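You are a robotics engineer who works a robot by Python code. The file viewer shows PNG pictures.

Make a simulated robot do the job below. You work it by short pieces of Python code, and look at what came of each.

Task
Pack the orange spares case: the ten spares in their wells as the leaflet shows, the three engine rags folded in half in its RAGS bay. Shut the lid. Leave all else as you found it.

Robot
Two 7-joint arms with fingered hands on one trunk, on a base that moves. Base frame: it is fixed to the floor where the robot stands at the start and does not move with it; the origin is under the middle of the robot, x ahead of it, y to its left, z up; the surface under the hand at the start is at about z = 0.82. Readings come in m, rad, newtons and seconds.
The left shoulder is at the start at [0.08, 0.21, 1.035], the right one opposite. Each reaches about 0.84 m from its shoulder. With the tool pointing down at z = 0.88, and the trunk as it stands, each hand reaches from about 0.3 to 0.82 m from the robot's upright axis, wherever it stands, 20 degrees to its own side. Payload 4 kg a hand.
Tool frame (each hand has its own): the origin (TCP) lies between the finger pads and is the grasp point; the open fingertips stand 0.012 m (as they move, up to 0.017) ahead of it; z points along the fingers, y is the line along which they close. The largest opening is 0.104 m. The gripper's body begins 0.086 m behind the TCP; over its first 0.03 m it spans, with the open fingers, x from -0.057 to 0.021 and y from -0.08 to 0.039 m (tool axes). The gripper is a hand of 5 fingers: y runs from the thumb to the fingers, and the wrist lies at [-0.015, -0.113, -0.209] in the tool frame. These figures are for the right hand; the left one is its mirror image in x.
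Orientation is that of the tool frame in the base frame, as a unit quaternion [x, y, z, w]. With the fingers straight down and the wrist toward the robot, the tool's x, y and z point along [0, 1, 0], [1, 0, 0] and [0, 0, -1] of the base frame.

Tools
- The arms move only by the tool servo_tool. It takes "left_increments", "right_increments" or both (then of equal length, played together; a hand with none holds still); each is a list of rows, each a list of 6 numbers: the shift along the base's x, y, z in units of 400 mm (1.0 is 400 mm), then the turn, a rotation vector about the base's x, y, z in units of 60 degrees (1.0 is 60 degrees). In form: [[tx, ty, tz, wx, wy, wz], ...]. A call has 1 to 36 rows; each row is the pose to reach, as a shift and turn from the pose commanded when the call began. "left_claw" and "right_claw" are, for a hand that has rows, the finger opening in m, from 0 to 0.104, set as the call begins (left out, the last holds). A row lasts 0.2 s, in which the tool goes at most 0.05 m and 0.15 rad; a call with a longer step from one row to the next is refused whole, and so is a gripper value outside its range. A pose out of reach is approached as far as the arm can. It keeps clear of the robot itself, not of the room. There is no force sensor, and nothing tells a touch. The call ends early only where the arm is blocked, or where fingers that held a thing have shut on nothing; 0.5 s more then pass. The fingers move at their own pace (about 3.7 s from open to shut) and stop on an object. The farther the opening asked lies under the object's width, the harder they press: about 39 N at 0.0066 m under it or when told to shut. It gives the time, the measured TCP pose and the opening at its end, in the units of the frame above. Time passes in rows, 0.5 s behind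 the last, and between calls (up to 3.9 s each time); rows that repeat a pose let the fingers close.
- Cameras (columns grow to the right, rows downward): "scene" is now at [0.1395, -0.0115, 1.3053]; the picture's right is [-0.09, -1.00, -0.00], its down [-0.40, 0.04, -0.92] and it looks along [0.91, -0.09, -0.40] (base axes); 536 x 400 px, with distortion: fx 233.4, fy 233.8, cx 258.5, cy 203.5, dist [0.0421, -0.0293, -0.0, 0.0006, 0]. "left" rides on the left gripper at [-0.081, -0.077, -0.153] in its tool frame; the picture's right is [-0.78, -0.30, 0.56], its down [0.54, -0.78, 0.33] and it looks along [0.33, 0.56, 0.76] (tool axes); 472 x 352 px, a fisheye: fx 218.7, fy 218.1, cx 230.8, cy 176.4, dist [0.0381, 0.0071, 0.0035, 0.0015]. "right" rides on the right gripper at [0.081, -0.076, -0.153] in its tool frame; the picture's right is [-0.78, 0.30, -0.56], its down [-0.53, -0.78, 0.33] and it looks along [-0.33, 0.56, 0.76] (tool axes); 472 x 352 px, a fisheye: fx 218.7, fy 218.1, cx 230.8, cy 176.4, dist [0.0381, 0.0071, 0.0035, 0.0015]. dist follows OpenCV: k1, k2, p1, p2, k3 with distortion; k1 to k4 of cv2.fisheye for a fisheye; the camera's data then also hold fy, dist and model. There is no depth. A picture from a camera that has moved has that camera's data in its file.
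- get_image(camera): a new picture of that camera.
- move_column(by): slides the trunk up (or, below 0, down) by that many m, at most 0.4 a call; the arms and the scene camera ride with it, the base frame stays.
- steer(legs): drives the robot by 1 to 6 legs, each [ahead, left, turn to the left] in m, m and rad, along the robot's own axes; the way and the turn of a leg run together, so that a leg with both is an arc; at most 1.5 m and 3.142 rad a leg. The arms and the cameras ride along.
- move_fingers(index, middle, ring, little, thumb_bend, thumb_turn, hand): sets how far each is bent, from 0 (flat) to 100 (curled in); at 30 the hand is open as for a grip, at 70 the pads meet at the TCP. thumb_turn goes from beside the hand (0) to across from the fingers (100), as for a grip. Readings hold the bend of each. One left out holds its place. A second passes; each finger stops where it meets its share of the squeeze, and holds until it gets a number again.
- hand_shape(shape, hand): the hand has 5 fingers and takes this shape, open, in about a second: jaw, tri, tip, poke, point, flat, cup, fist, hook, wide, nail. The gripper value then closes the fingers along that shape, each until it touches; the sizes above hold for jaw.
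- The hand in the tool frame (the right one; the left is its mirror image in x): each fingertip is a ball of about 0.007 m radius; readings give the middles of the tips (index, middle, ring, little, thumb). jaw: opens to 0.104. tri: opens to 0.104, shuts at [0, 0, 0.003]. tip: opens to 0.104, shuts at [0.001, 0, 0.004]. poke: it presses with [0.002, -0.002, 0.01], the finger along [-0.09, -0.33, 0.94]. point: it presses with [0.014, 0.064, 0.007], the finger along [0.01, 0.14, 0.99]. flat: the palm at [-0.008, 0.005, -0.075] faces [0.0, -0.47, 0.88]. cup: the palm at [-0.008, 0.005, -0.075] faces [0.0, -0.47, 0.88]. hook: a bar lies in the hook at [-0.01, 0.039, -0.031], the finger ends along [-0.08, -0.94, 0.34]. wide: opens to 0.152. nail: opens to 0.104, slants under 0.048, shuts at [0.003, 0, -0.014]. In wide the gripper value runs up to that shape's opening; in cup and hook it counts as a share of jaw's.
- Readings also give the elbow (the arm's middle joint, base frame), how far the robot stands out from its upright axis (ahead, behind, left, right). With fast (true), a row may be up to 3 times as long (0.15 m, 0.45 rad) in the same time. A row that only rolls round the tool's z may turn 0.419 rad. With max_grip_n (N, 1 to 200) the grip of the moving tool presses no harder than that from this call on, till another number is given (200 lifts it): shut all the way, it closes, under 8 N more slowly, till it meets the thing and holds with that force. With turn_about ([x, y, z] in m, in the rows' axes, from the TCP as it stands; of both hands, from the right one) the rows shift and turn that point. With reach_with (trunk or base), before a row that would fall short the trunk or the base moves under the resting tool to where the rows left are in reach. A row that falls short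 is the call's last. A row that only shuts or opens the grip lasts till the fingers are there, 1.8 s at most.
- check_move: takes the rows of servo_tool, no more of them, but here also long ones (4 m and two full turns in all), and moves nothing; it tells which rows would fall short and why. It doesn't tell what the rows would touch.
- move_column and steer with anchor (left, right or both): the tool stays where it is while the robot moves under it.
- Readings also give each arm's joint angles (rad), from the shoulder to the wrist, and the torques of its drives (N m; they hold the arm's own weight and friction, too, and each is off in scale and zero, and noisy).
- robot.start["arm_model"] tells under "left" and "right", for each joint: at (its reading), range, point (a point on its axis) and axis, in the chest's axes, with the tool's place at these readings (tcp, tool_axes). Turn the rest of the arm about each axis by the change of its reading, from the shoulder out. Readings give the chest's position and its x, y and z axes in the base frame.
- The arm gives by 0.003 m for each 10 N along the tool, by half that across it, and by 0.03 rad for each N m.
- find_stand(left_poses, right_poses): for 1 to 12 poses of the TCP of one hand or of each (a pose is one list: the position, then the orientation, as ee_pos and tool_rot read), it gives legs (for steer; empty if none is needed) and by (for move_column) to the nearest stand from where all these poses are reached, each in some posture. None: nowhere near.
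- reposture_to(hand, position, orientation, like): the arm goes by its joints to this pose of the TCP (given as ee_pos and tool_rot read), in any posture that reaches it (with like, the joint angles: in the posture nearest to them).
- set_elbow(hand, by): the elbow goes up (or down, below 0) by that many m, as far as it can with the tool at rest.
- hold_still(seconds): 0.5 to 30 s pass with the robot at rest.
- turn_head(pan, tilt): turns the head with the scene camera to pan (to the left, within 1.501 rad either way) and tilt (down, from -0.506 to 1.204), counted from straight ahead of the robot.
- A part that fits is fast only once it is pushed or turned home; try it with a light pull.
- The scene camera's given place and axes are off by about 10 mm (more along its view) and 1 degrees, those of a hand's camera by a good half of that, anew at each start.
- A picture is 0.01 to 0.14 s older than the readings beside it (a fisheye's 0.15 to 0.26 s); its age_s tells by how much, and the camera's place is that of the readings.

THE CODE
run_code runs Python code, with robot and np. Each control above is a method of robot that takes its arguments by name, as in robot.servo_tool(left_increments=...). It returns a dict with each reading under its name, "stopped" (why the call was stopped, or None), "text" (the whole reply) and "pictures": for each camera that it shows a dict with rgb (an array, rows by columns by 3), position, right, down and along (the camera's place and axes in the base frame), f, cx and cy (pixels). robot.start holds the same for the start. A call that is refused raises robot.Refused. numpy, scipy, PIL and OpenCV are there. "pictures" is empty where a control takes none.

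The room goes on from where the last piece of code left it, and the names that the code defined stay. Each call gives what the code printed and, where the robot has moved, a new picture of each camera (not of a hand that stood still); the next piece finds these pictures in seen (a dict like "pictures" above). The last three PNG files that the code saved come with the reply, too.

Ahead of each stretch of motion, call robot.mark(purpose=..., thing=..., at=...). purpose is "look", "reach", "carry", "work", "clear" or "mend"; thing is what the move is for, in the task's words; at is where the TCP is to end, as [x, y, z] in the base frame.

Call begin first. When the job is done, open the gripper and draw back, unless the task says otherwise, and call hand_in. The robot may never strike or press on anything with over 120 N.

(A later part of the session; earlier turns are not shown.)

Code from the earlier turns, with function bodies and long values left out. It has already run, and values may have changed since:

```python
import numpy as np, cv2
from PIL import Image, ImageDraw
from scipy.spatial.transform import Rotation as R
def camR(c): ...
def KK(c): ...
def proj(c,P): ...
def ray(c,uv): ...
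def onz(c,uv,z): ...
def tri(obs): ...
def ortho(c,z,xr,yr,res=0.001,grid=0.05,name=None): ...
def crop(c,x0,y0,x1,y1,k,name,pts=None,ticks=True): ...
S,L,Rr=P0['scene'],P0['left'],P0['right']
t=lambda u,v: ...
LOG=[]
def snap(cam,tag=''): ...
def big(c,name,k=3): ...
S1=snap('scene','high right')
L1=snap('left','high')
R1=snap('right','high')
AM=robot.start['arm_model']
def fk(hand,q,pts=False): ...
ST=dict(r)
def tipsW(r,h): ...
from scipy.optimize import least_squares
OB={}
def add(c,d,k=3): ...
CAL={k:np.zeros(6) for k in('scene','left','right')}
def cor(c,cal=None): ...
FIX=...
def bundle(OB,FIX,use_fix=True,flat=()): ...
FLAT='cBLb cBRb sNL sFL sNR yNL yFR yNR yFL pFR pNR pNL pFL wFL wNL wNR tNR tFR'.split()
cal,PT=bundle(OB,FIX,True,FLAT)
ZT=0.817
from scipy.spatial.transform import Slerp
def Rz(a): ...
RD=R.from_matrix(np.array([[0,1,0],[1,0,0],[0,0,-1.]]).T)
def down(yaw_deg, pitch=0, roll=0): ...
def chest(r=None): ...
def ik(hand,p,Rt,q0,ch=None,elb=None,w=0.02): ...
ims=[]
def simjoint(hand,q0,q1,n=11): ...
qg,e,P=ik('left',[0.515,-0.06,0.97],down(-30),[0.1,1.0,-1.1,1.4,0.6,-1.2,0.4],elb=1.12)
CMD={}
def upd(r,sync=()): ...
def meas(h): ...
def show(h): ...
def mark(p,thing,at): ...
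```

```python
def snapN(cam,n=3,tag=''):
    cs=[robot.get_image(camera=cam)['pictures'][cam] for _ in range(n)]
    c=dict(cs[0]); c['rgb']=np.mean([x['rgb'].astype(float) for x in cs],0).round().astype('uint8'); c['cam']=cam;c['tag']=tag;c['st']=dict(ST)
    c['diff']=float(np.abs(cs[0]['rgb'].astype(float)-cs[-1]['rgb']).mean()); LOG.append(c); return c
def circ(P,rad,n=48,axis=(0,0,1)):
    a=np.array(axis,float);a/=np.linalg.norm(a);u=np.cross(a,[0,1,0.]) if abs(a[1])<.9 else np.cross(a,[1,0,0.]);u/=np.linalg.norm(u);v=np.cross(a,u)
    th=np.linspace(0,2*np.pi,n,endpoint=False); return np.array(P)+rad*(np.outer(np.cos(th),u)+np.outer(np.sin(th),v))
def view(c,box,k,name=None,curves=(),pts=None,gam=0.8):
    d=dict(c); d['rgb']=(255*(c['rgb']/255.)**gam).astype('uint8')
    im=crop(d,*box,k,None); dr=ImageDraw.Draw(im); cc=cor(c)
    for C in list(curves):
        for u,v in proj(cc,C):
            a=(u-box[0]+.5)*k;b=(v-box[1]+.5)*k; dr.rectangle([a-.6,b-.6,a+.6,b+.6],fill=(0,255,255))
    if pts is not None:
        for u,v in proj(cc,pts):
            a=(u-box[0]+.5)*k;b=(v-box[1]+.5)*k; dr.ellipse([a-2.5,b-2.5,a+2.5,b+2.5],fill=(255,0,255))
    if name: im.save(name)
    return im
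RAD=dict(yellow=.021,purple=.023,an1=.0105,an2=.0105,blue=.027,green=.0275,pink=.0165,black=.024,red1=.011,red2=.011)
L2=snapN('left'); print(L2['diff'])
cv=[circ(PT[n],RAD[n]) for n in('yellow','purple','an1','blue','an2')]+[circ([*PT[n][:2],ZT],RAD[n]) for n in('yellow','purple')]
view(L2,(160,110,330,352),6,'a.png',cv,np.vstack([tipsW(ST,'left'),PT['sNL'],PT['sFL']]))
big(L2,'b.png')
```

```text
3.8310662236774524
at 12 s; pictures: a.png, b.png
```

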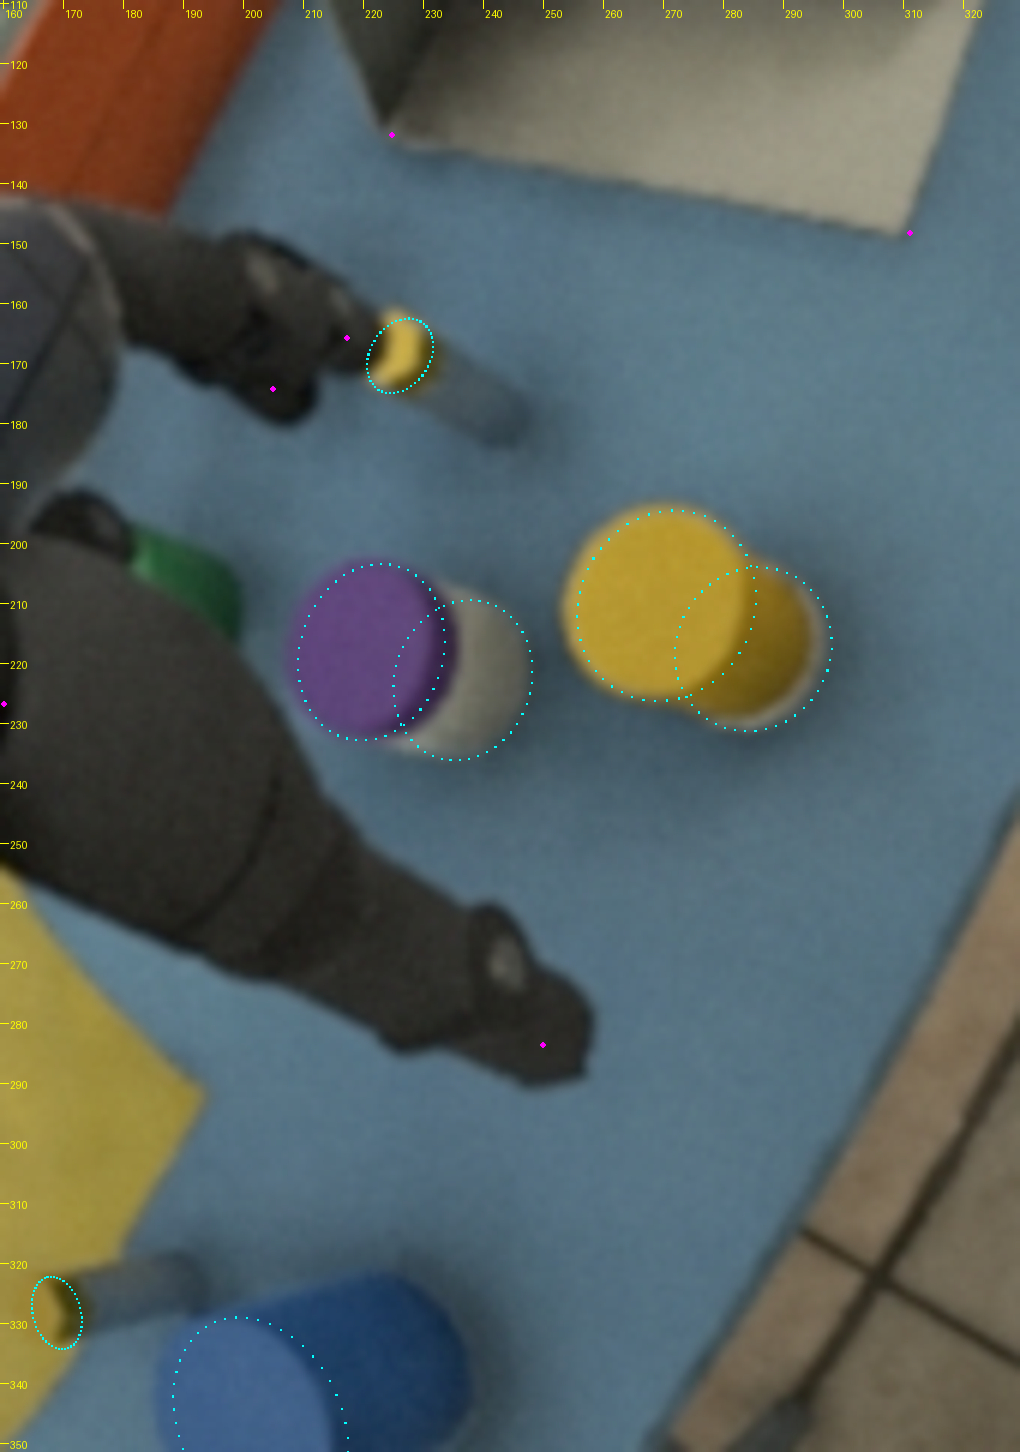

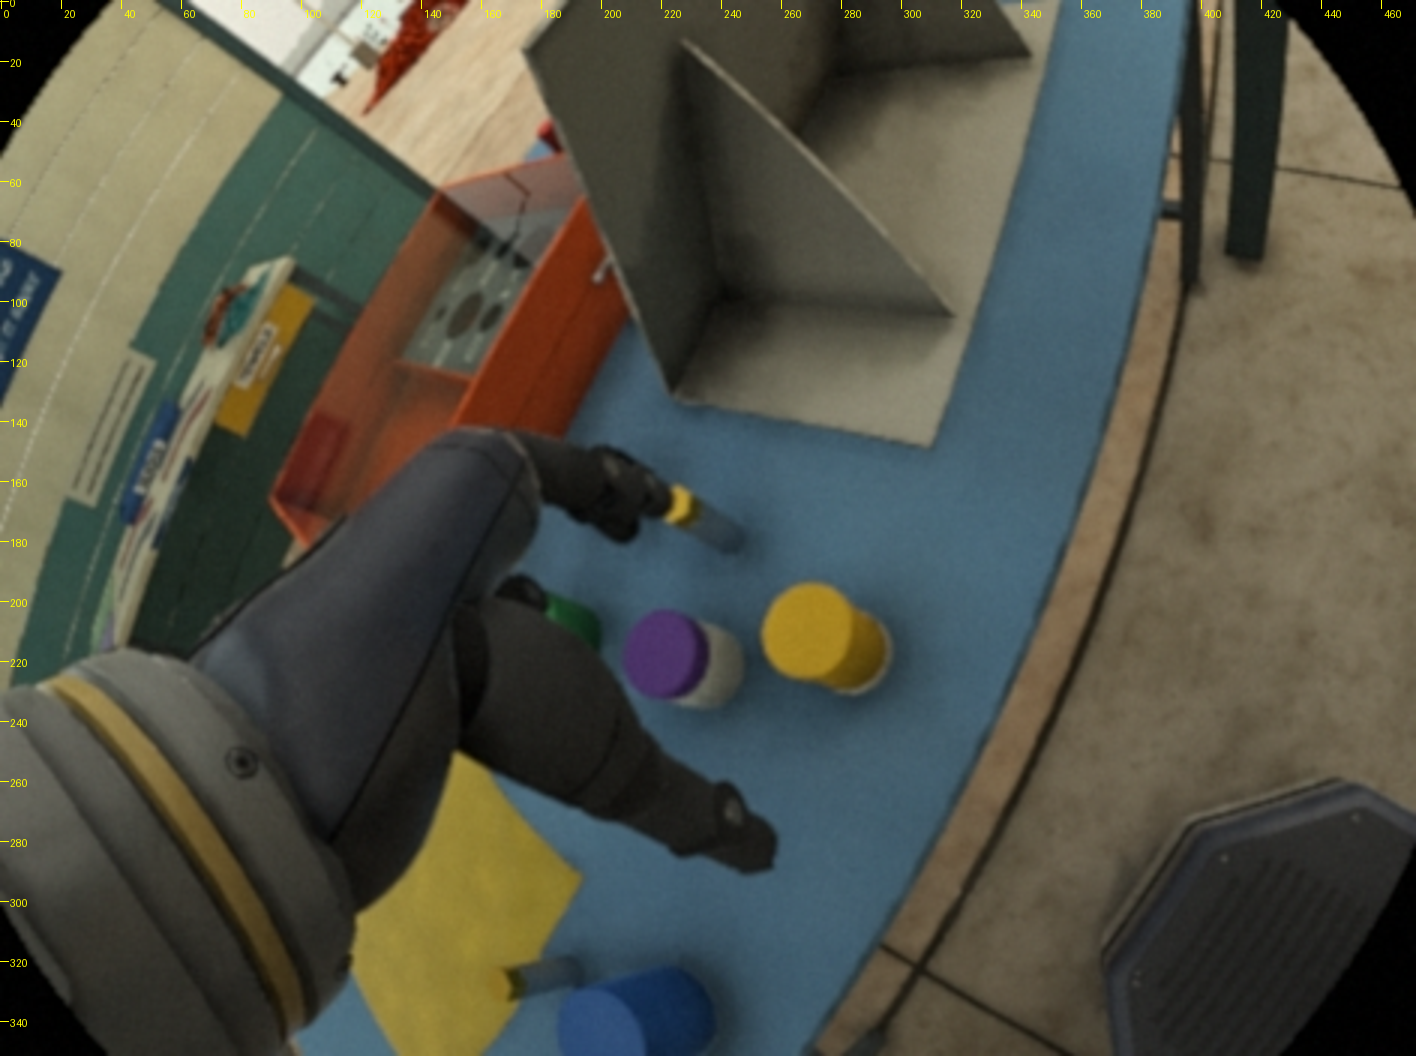

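```python
from scipy.ndimage import map_coordinates, gaussian_filter
def fitcirc(c,P,rad,span=0.004,n=72,fixr=False,sel=None,it=3,sign=None,ret=False):
    cc=cor(c); img=np.stack([gaussian_filter(c['rgb'][...,i].astype(float),0.6) for i in range(3)],-1)
    P=np.array(P,float); th=np.linspace(0,2*np.pi,n,endpoint=False)
    if sel is not None: th=th[sel(np.degrees(th))]
    D=np.c_[np.cos(th),np.sin(th),0*th]
    for k in range(it):
        s=np.linspace(-span,span,41); X=P+D[:,None,:]*(rad+s)[None,:,None]
        uv=proj(cc,X.reshape(-1,3)); V=np.stack([map_coordinates(img[...,i],[uv[:,1],uv[:,0]],order=1,mode='nearest') for i in range(3)],-1).reshape(len(th),41,3)
        G=np.gradient(gaussian_filter(V,(0,1.5,0)),axis=1)
        g=np.linalg.norm(G,axis=2) if sign is None else np.maximum(G@np.array(sign,float),0)
        j=g[:,2:-2].argmax(1)+2; gm=g[np.arange(len(th)),j]
        w_=np.maximum(g-0.6*gm[:,None],0)*(np.abs(np.arange(41)[None]-j[:,None])<8); ss=(w_*s).sum(1)/np.maximum(w_.sum(1),1e-9)
        E=P+D*(rad+ss)[:,None]; w=np.minimum(gm/np.median(gm),1)*((j>2)&(j<38))
        f=lambda x:(np.hypot(E[:,0]-x[0],E[:,1]-x[1])-(rad if fixr else x[2]))*w*1000
        o=least_squares(f,[P[0],P[1],rad],loss='cauchy',f_scale=0.4,x_scale=0.001)
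        P[:2]=o.x[:2]; rad=rad if fixr else o.x[2]; span=max(span*0.7,0.0025)
    return (P,rad,float(np.median(np.abs(o.fun))),E) if ret else (P,rad,round(float(np.median(np.abs(o.fun))),2))
def addpx(c,d):
    for n,u in d.items(): OB.setdefault(n,[]).append((c,np.array(u,float)))
add(L2,dict(sNL=(933,447),sFL=(671,398),sTL=(523,48),cFLt=(271,496),cFRt=(441,190),yNR=(582,877)))
for n in('yellow','purple'):
    P,rad,e=fitcirc(L2,PT[n],RAD[n]); print(n,P,rad,e); addpx(L2,{n:proj(cor(L2),P)[0]})
cal,PT=bundle(OB,FIX,True,FLAT); CAL.update(cal)
for n in('yellow','purple','an1'): print(n,PT[n],[np.abs(proj(cor(c),PT[n])[0]-u).max().round(1) for c,u in OB[n]])
print(fitcirc(L2,PT['yellow'],.021))

def plan(h,wps,acc=0.014,blend=0.05,start=None):
    # wps: (pos, rot or None, step per row)
    p0,R0=start or CMD[h]; Ps=[np.array(p0,float)];Rs=[R0];V=[]
    for w in wps:
        Ps.append(np.array(w[0],float)); Rs.append(w[1] if len(w)>1 and w[1] is not None else Rs[-1]); V.append(w[2] if len(w)>2 else 0.042)
    Ln=np.array([max(np.linalg.norm(Ps[i+1]-Ps[i]),(Rs[i+1]*Rs[i].inv()).magnitude()*0.33,1e-5) for i in range(len(V))]); Sx=np.r_[0,np.cumsum(Ln)]
    Pa=np.array(Ps); sl=Slerp(Sx,R.concatenate(Rs)); lin=lambda s:np.array([np.interp(s,Sx,Pa[:,k]) for k in range(3)])
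    def pos(s):
        for i in range(1,len(V)):
            b=min(blend,Ln[i-1]*.45,Ln[i]*.45)
            if abs(s-Sx[i])<b:
                u=(s-Sx[i]+b)/(2*b); return (1-u)**2*lin(Sx[i]-b)+2*u*(1-u)*Pa[i]+u*u*lin(Sx[i]+b)
        return lin(s)
    g=np.linspace(0,Sx[-1],800); ds=g[1]; v=np.array(V)[np.clip(np.searchsorted(Sx,g,'right')-1,0,len(V)-1)].astype(float); v[0]=v[-1]=min(0.004,V[0],V[-1])
    for i in range(1,800): v[i]=min(v[i],np.sqrt(v[i-1]**2+2*acc*ds))
    for i in range(798,-1,-1): v[i]=min(v[i],np.sqrt(v[i+1]**2+2*acc*ds))
    T=np.r_[0,np.cumsum(ds*2/(v[1:]+v[:-1]))]; n=max(1,int(np.ceil(T[-1])))
    ss=np.clip(np.interp(np.arange(1,n+1)*T[-1]/n,T,g),0,Sx[-1])
    return [(pos(s),sl(s)) for s in ss]
def torows(h,path):
    p0,R0=CMD[h]; return [[float(x) for x in np.r_[(p-p0)/0.4,(Rm*R0.inv()).as_rotvec()/(np.pi/3)]] for p,Rm in path]
def run(paths,claw=None,**kw):
    n=max(len(p) for p in paths.values()); paths={h:p+[p[-1]]*(n-len(p)) for h,p in paths.items()}
    for i in range(0,n,36):
        a={h+'_increments':torows(h,p[i:i+36]) for h,p in paths.items()}
        if claw and i==0: a.update({h+'_claw':float(v) for h,v in claw.items()})
        r=upd(robot.servo_tool(**a,**kw))
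        for h,p in paths.items():
            CMD[h]=p[i:i+36][-1]; e=meas(h)[0]-CMD[h][0]; er=(meas(h)[1]*CMD[h][1].inv()).magnitude()
            if r['stopped'] or np.linalg.norm(e)>0.003 or er>0.03: print(h,'off by',e,er)
            if r['stopped']: CMD[h]=meas(h)
        if r['stopped']: raise RuntimeError('stopped')
    return r
def go(h,wps,claw=None,hold=0,acc=0.014,blend=0.05,**kw):
    p=plan(h,wps,acc,blend); return run({h:p+[p[-1]]*hold},None if claw is None else {h:claw},**kw)
def grip(h,val,n=1,**kw): return run({h:[CMD[h]]*n},{h:val},**kw)
def chk(h,wps):
    p=plan(h,wps); k=int(np.ceil(len(p)/36)); p=p[::-1][::k][::-1]
    r=robot.check_move(**{h+'_increments':torows(h,p)}); print(r['text'][:700]); return r
Y=PT['yellow']
mark('reach','yellow spare',[Y[0],Y[1],Y[2]-0.012])
go('left',[([Y[0],Y[1],0.91],down(-30),0.025),([Y[0],Y[1],Y[2]-0.012],None,0.015)],claw=0.062,blend=0.02)
show('left');print(ST['left_fingertips'])
c=snapN('left'); view(c,(170,130,310,300),7,'a.png',[circ(Y,.021),circ([*Y[:2],ZT],.022)],tipsW(ST,'left'))
print(fitcirc(c,Y,.021))
```

```text
yellow [ 0.5352 -0.0813  0.8722] 0.021279883229752744 0.19
purple [ 0.6025 -0.0309  0.8611] 0.024478475608409163 0.48
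rms 1.139642590910482 z 0.8185619292739195 0.001568903529634224
scene [-0.0013 -0.0026 -0.0056 -0.0021 -0.0029  0.0097] [0.0011 0.0014 0.0007 0.0016 0.0014 0.0008]
left [ 0.003  -0.0014 -0.0053  0.0043  0.0063 -0.0013] [0.0005 0.0006 0.001  0.0016 0.0014 0.0012]
right [ 0.0051 -0.0031  0.0113 -0.0088 -0.0091  0.0057] [0.0006 0.0006 0.0011 0.0016 0.0013 0.0012]
yellow [ 0.5319 -0.0821  0.8751] [np.float64(0.4), np.float64(0.6), np.float64(0.2), np.float64(0.6), np.float64(0.3), np.float64(0.2), np.float64(0.1), np.float64(0.6)]
purple [ 0.6003 -0.0309  0.8632] [np.float64(0.3), np.float64(0.5), np.float64(0.2), np.float64(0.3), np.float64(0.2), np.float64(0.2), np.float64(0.4)]
an1 [ 0.6344 -0.0987  0.8741] [np.float64(0.1), np.float64(0.1), np.float64(0.3), np.float64(0.1), np.float64(0.3), np.float64(0.1), np.float64(0.2)]
(array([ 0.5329, -0.082 ,  0.8751]), np.float64(0.021074028234564703), 0.19)
left pos [ 0.5314 -0.0826  0.8621] ypr [-30.1  -0.    0.3] open 0.0608 q [0.108, 0.841, -1.333, 1.206, 0.438, -0.949, 0.644] elb [0.297, 0.253, 1.081] chest 1.2844 t 13.6
[[-0.0086, 0.0378, 0.0044], [0.0093, 0.0384, 0.0044], [0.0251, -0.0064, -0.0551], [0.0358, -0.0077, -0.0612], [0.0002, -0.039, 0.002]]
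(array([ 0.5301, -0.0837,  0.8751]), np.float64(0.02025899094936729), 0.3)
at 14 s; pictures: scene, left, a.png
```

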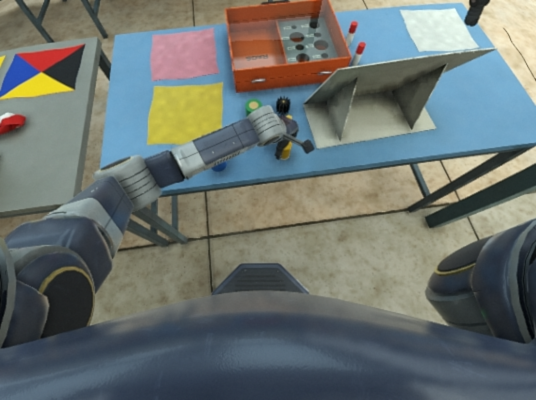

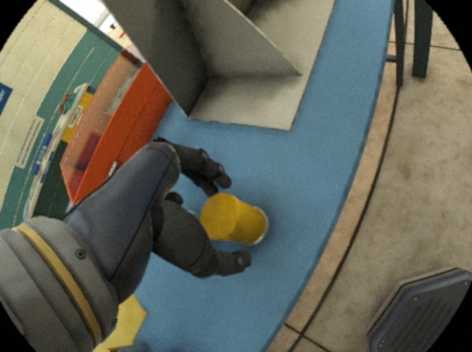

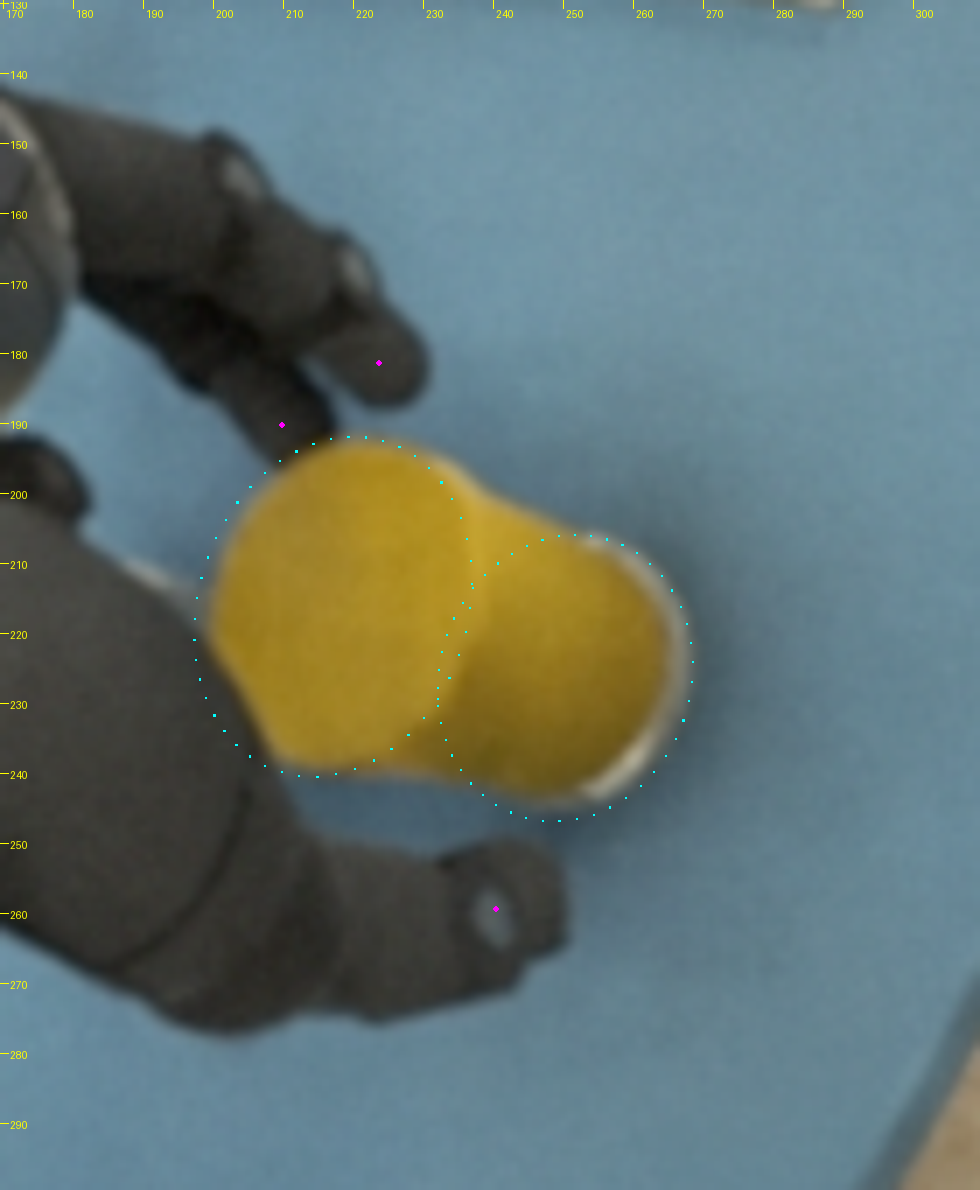

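```python
addpx(c,{'yellow':proj(cor(c),fitcirc(c,Y,.021)[0])[0]})
L3=c
grip('left',0.0,n=2,max_grip_n=12)
show('left');print(ST['left_fingertips'])
L4=snapN('left'); view(L4,(170,130,310,300),7,'a.png',[circ(Y,.021),circ([*Y[:2],ZT],.022)],tipsW(ST,'left'))
mark('carry','yellow spare',[0.40,0.2,1.12])
go('left',[([Y[0],Y[1],0.94],None,0.025),([0.40,0.2,1.12],down(-15))])
show('left');print(ST['left_fingertips'])
L5=snapN('left'); view(L5,(170,130,310,300),7,'b.png',[],tipsW(ST,'left'))
```

```text
left pos [ 0.5315 -0.0826  0.8626] ypr [-30.1  -0.    0.3] open 0.0358 q [0.11, 0.841, -1.333, 1.208, 0.438, -0.951, 0.644] elb [0.297, 0.253, 1.081] chest 1.2844 t 15.7
[[-0.0095, 0.0239, 0.0041], [0.0098, 0.0231, 0.0041], [0.0252, -0.0072, -0.0619], [0.0357, -0.007, -0.0686], [0.0007, -0.0255, 0.0032]]
left pos [0.3997 0.1999 1.1196] ypr [-15.1  -0.2   0.1] open 0.0342 q [1.077, 1.068, -1.031, 2.267, 1.031, -1.756, 0.548] elb [0.187, 0.4449, 1.131] chest 1.2847 t 19.5
[[-0.0095, 0.0239, 0.0041], [0.0098, 0.0231, 0.0041], [0.0248, -0.0041, -0.0654], [0.037, -0.0061, -0.0694], [0.0001, -0.0271, 0.0025]]
at 20 s; pictures: scene, left, a.png, b.png
```

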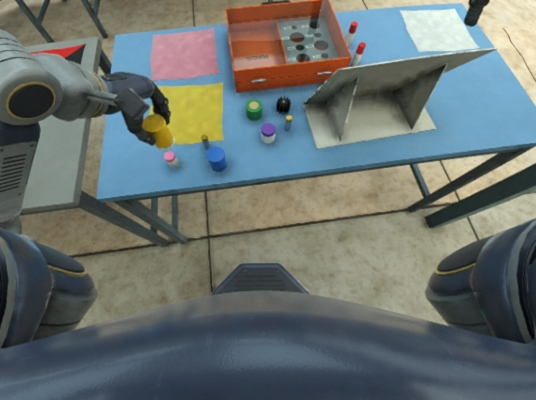

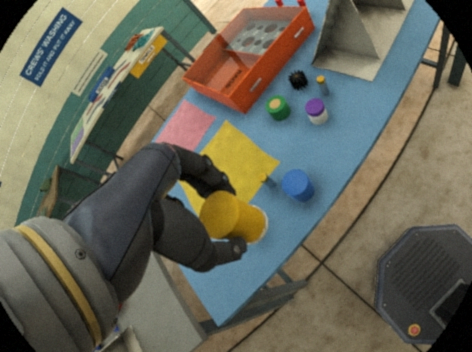

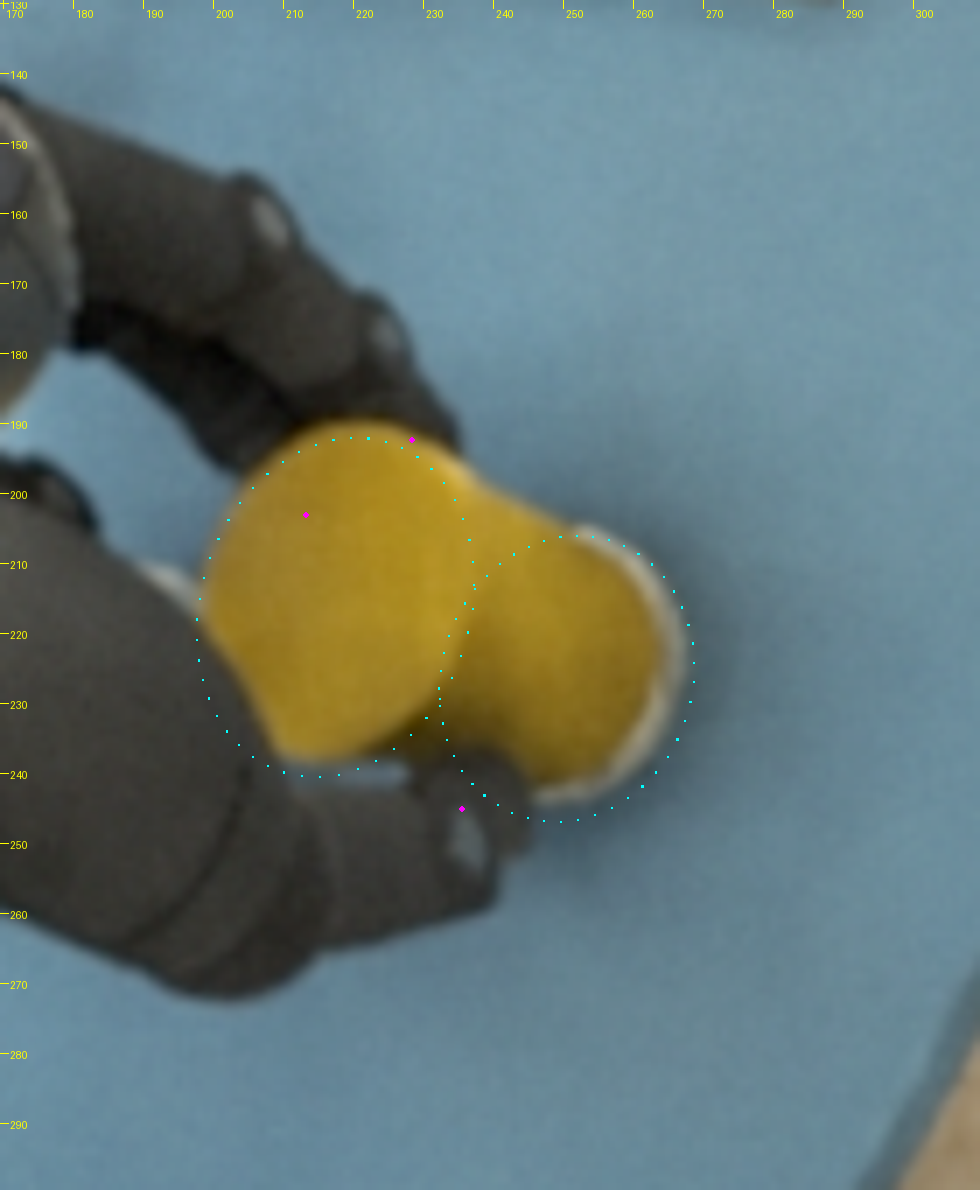

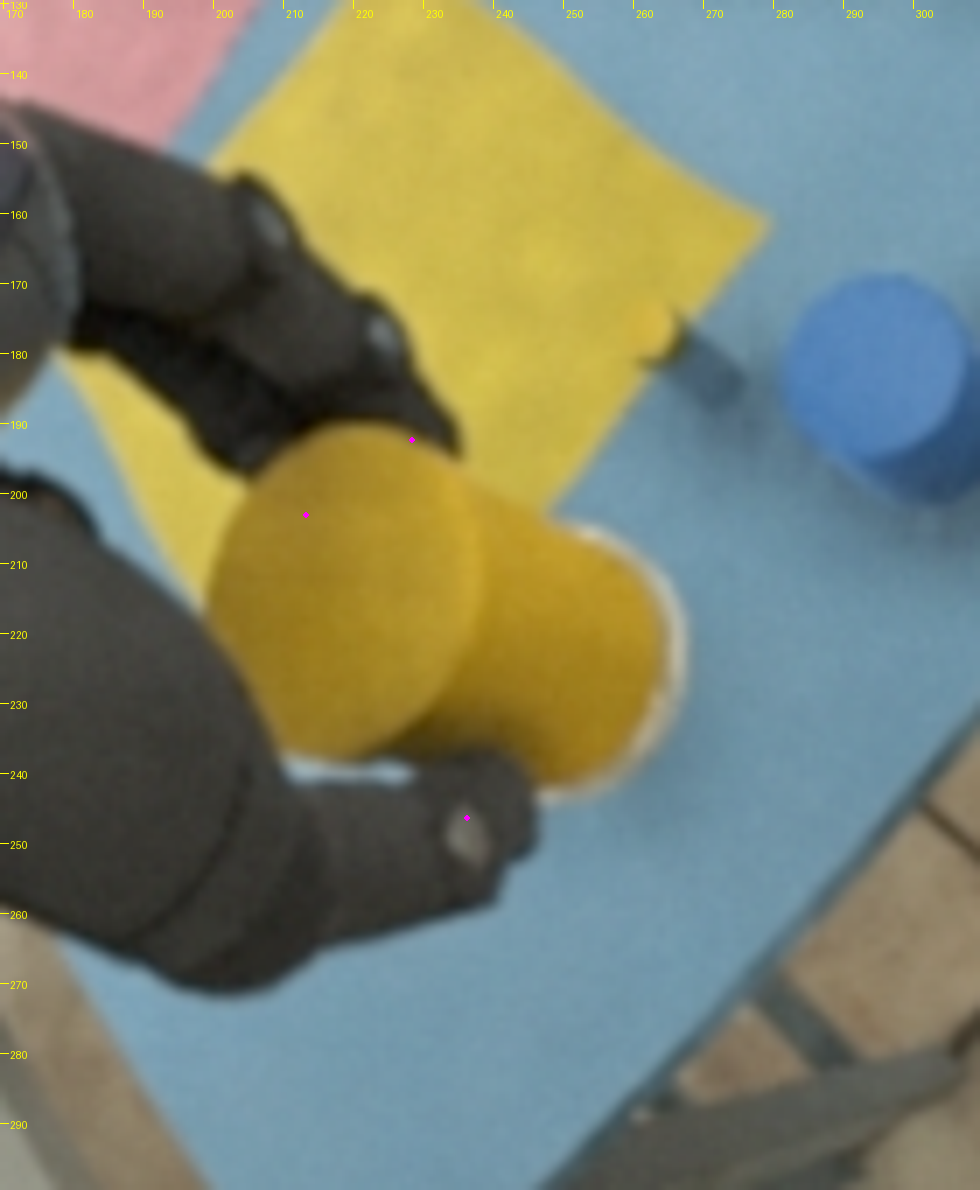

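```python
A1=PT['an1']
mark('reach','brass-headed spare',[A1[0],A1[1],A1[2]-0.005])
upd(robot.hand_shape(shape='tri',hand='right'))
w=[([0.54,-0.09,1.17],down(8)),([0.59,-0.075,1.0],down(8)),([A1[0]-0.008,A1[1]+0.004,0.925],down(8),0.03)]
chk('right',w)
go('right',w,claw=0.04)
show('right');print(ST['right_fingertips'])
R2=snapN('right'); 
cv=[circ(PT[n],RAD[n]) for n in('purple','an1','green','black')]+[circ([*PT['an1'][:2],ZT],.0075)]
view(R2,(110,100,300,290),6,'a.png',cv,tipsW(ST,'right')); big(R2,'b.png')
```

```text
every row is in reach
right fingertips at the last pose, as now bent (base frame): [[0.681, -0.076, 0.923], [0.685, -0.094, 0.922], [0.621, -0.119, 0.979], [0.621, -0.13, 0.983], [0.566, -0.102, 0.924]]
right pos [ 0.6247 -0.0928  0.9262] ypr [ 8.  -0.2  0.1] open 0.0403 q [0.468, 1.175, -1.585, 1.248, 0.717, -0.953, 0.852] elb [0.318, -0.353, 1.17] chest 1.2852 t 24.5
[[0.0095, 0.0271, 0.0037], [-0.0085, 0.0268, 0.0037], [-0.0233, -0.0065, -0.0544], [-0.0361, -0.0096, -0.0626], [-0.0003, -0.0279, 0.0026]]
at 25 s; pictures: scene, right, a.png, b.png
```

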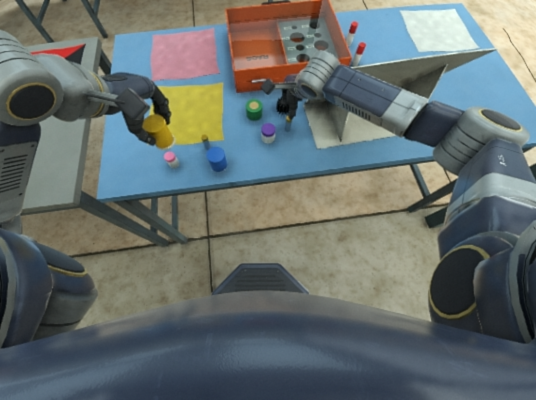

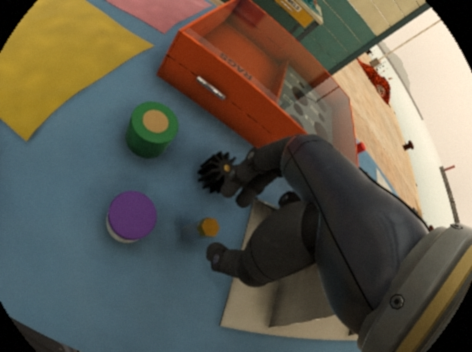

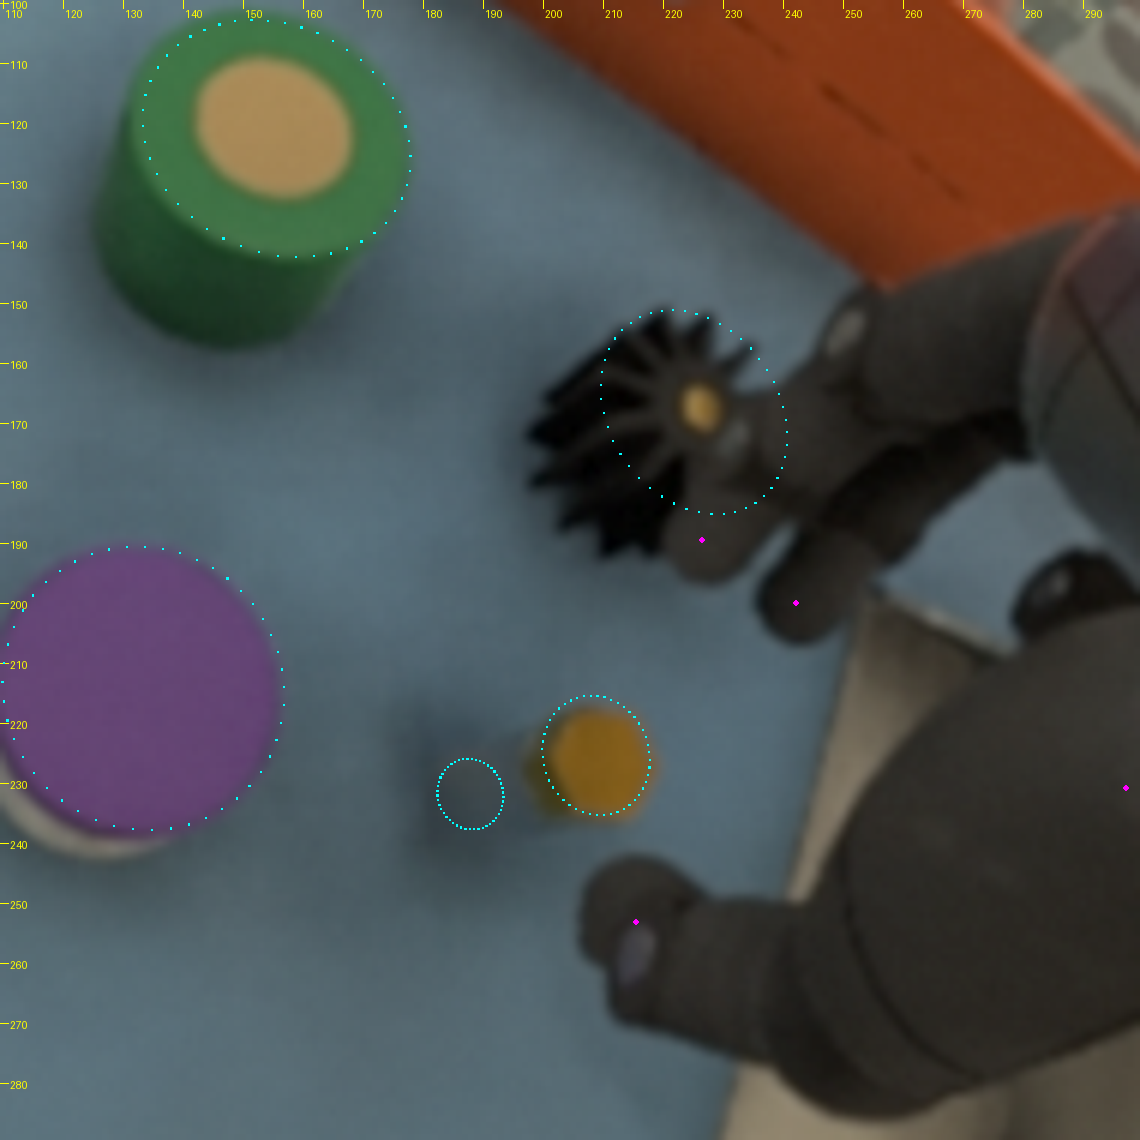

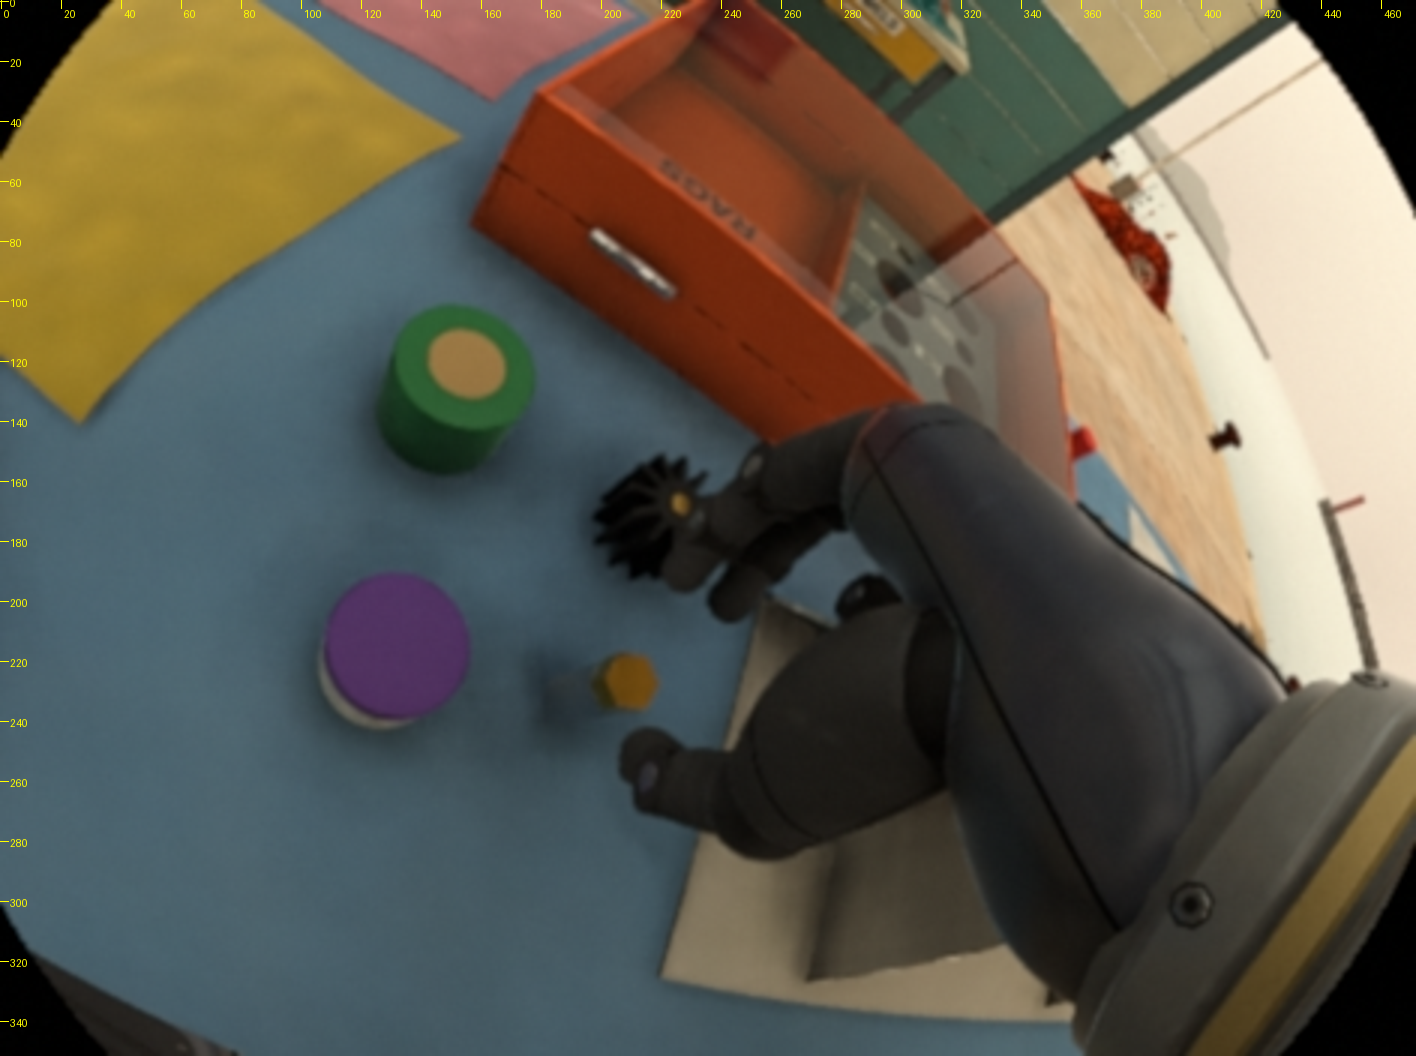

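```python
add(R2,dict(cBLb=(470,223),cBLt=(536,92),cFRt=(1049,297),sNL=(659,977),yFR=(463,136),yNR=(80,425),pNR=(494,101),black=(681,503),green=(466.5,363.5),an1=(630,681)))
P,rad,e=fitcirc(R2,PT['purple'],.023);print(P,rad,e); addpx(R2,{'purple':proj(cor(R2),P)[0]})
tr=tipsW(ST,'right'); FIX+=[(R2,tr[0],(227.6,189.4),1),(R2,tr[1],(242.8,199.8),1),(R2,tr[4],(215.5,251.5),1.5)]
tl=tipsW(L3['st'],'left'); FIX+=[(L3,tl[0],(223.9,181.2),1),(L3,tl[1],(210.3,190.3),1)]
cal,PT=bundle(OB,FIX,True,FLAT); CAL.update(cal)
for n in('yellow','purple','an1','green','black'): print(n,PT[n],[float(np.abs(proj(cor(c),PT[n])[0]-u).max().round(1)) for c,u in OB[n]])
A1=PT['an1']; A1=onz(cor(R2),[t(630,681)],A1[2])[0]; print(A1)
g=A1+np.array([0,0,-0.0018])
go('right',[(g+[0,0,0.02],None,0.015),(g,None,0.01)],blend=0.015,claw=0.036)
show('right');print(ST['right_fingertips'])
R3=snapN('right'); 
view(R3,(180,160,280,280),9,'a.png',[circ(A1,.0105),circ([*A1[:2],ZT],.0075)],tipsW(ST,'right'))
```

```text
[ 0.5986 -0.0302  0.8632] 0.024018013511259352 0.33
rms 1.1926503162408437 z 0.8203077849837878 0.0013290420051037433
scene [-0.0003 -0.0029 -0.0057 -0.003  -0.0046  0.0092] [0.0011 0.0013 0.0006 0.0015 0.0013 0.0008]
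left [ 0.003  -0.0018 -0.0061  0.0017  0.0062 -0.0014] [0.0005 0.0005 0.0009 0.0013 0.0012 0.001 ]
right [ 0.0056 -0.0024  0.0126 -0.0069 -0.0124  0.0046] [0.0004 0.0004 0.0009 0.0013 0.001  0.001 ]
yellow [ 0.5315 -0.0824  0.8738] [0.9, 0.5, 0.3, 0.2, 0.6, 0.1, 0.2, 1.3, 0.7]
purple [ 0.599  -0.0307  0.864 ] [0.1, 0.5, 0.3, 0.4, 0.4, 0.3, 0.4, 0.3]
an1 [ 0.6331 -0.099   0.8754] [0.2, 0.3, 0.1, 0.2, 0.5, 0.4, 0.2, 0.5]
green [0.6996 0.0169 0.8626] [0.3, 0.2, 0.1, 0.5, 0.3, 0.3, 0.2, 0.3]
black [ 0.721  -0.087   0.8558] [0.4, 0.1, 0.1, 0.3, 0.1, 0.4, 0.6]
[ 0.6331 -0.0997  0.8754]
right pos [ 0.6317 -0.0978  0.8743] ypr [ 8.  -0.2  0.1] open 0.0358 q [0.435, 1.098, -1.621, 1.115, 0.674, -0.827, 0.845] elb [0.314, -0.341, 1.149] chest 1.2845 t 25.9
[[0.0087, 0.0251, 0.0038], [-0.0088, 0.0251, 0.0032], [-0.0254, -0.0072, -0.0541], [-0.0362, -0.0077, -0.0623], [-0.0003, -0.0256, 0.0032]]
at 26 s; pictures: scene, right, a.png
```

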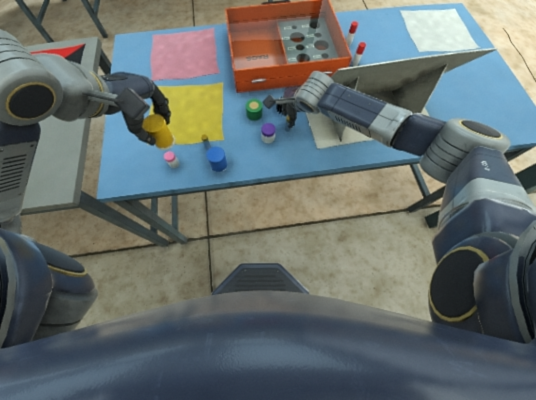

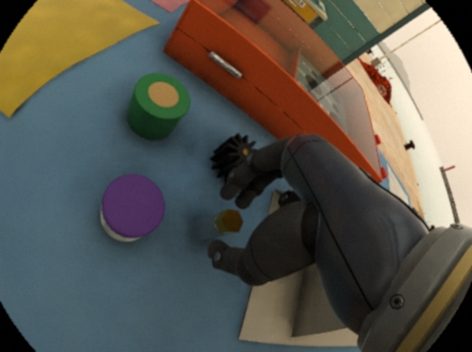

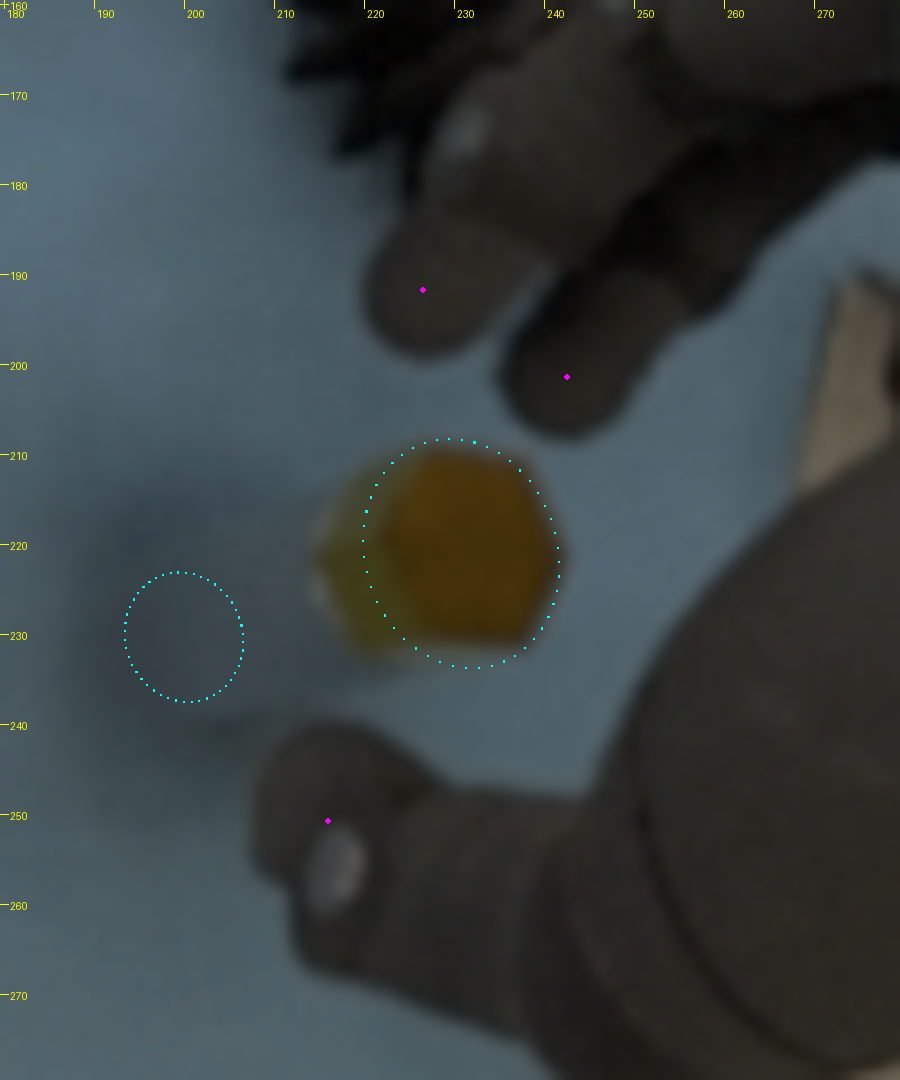

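```python
_run=run
def run(paths,claw=None,sync=True,**kw):
    r=_run(paths,claw,**kw)
    if sync:
        for h in paths:
            print(h,'err mm',((meas(h)[0]-CMD[h][0])*1000).round(1)); CMD[h]=meas(h)
    return r
CMD['right']=meas('right');CMD['left']=meas('left')
g=A1+np.array([0,-0.0003,-0.0025])
run({'right':[(g,down(8))]*7},{'right':0.0},max_grip_n=12)
show('right');print(ST['right_fingertips'])
R4=snapN('right'); 
view(R4,(180,160,280,280),9,'a.png',[circ(A1,.0105),circ([*A1[:2],ZT],.0075)],tipsW(ST,'right'),gam=0.6)
```

```text
right err mm [-0.  -0.5  0.8]
right pos [ 0.6331 -0.1005  0.8737] ypr [8.  0.2 0.1] open 0.0122 q [0.433, 1.101, -1.616, 1.1, 0.696, -0.826, 0.822] elb [0.315, -0.341, 1.15] chest 1.2846 t 27.8
[[0.0094, 0.011, 0.0038], [-0.0091, 0.0075, 0.0033], [-0.0248, -0.0072, -0.0589], [-0.036, -0.007, -0.065], [0.0, -0.017, 0.0023]]
at 28 s; pictures: scene, right, a.png
```

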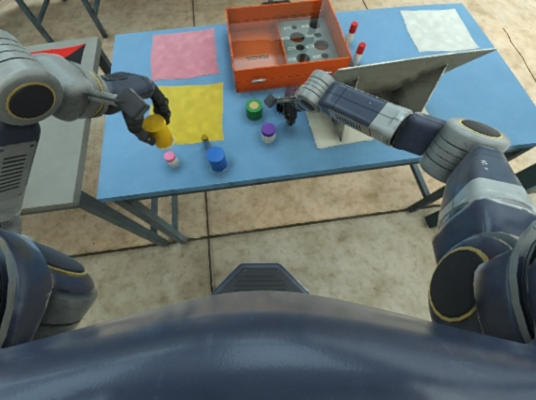

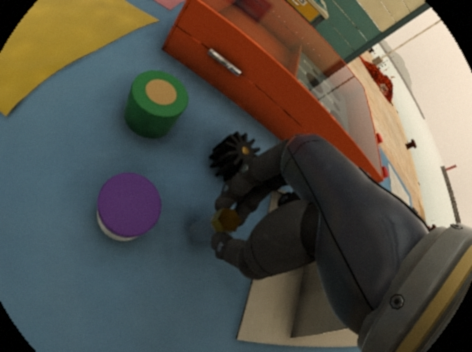

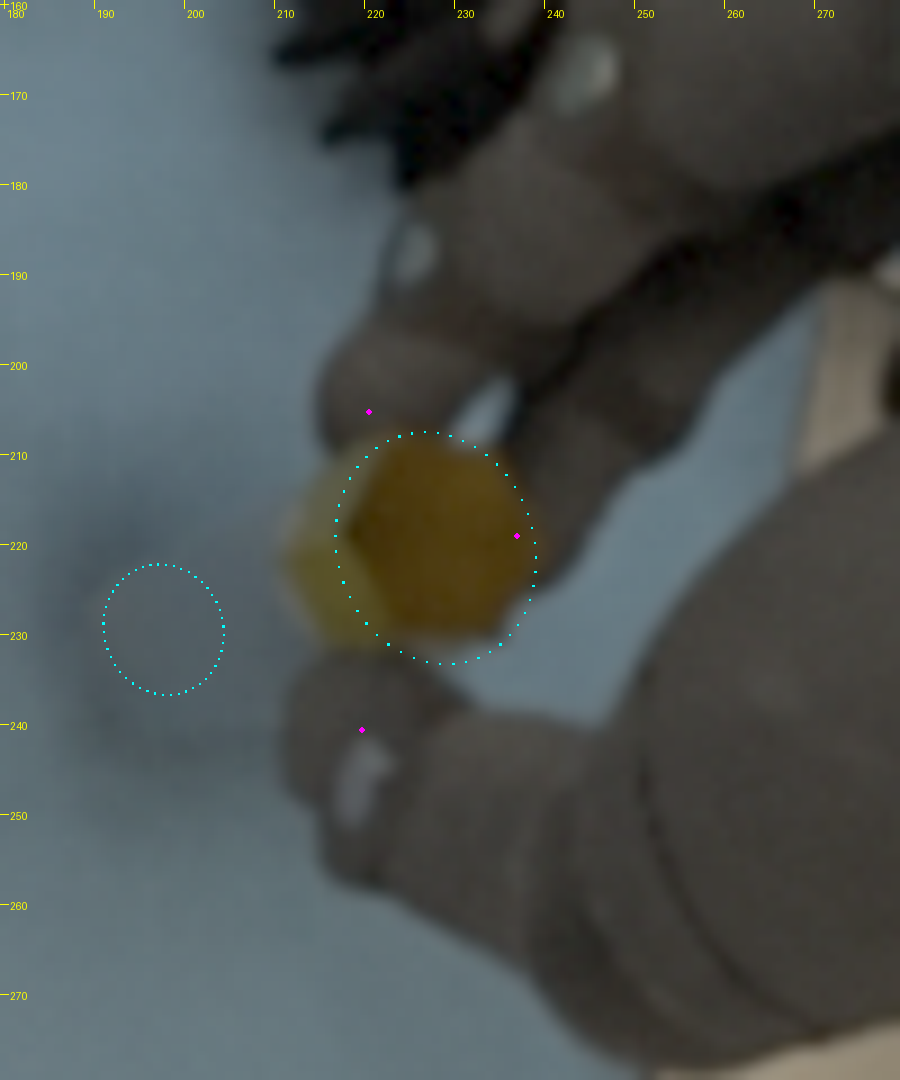

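```python
mark('carry','brass-headed spare',[0.40,-0.17,1.12])
go('right',[([0.628,-0.095,0.95],None,0.02),([0.52,-0.07,1.04],None),([0.40,-0.17,1.12],down(10))],blend=0.03)
show('right');print(ST['right_fingertips'])
R5=snapN('right'); view(R5,(180,160,280,280),9,'a.png',[],tipsW(ST,'right'),gam=0.6)
mark('look','way round the table',[0.40,-0.17,1.12])
upd(robot.turn_head(pan=-1.45,tilt=0.45))
S3=snapN('scene',1); big(S3,'b.png'); print(ST['stands out'])
```

```text
right err mm [ 0.1 -0.3 -0.7]
right pos [ 0.4001 -0.1703  1.1193] ypr [ 9.7 -0.2 -0. ] open 0.0096 q [1.066, 1.417, -1.269, 2.288, 1.103, -1.538, 0.958] elb [0.206, -0.478, 1.234] chest 1.2856 t 31.2
[[0.008, 0.0118, 0.0042], [-0.0091, 0.0055, 0.0039], [-0.0248, -0.0049, -0.0664], [-0.0374, -0.0051, -0.0703], [-0.0001, -0.0158, 0.0029]]
[0.46, 0.27, 0.52, 0.55]
at 33 s; pictures: scene, right, a.png, b.png
```

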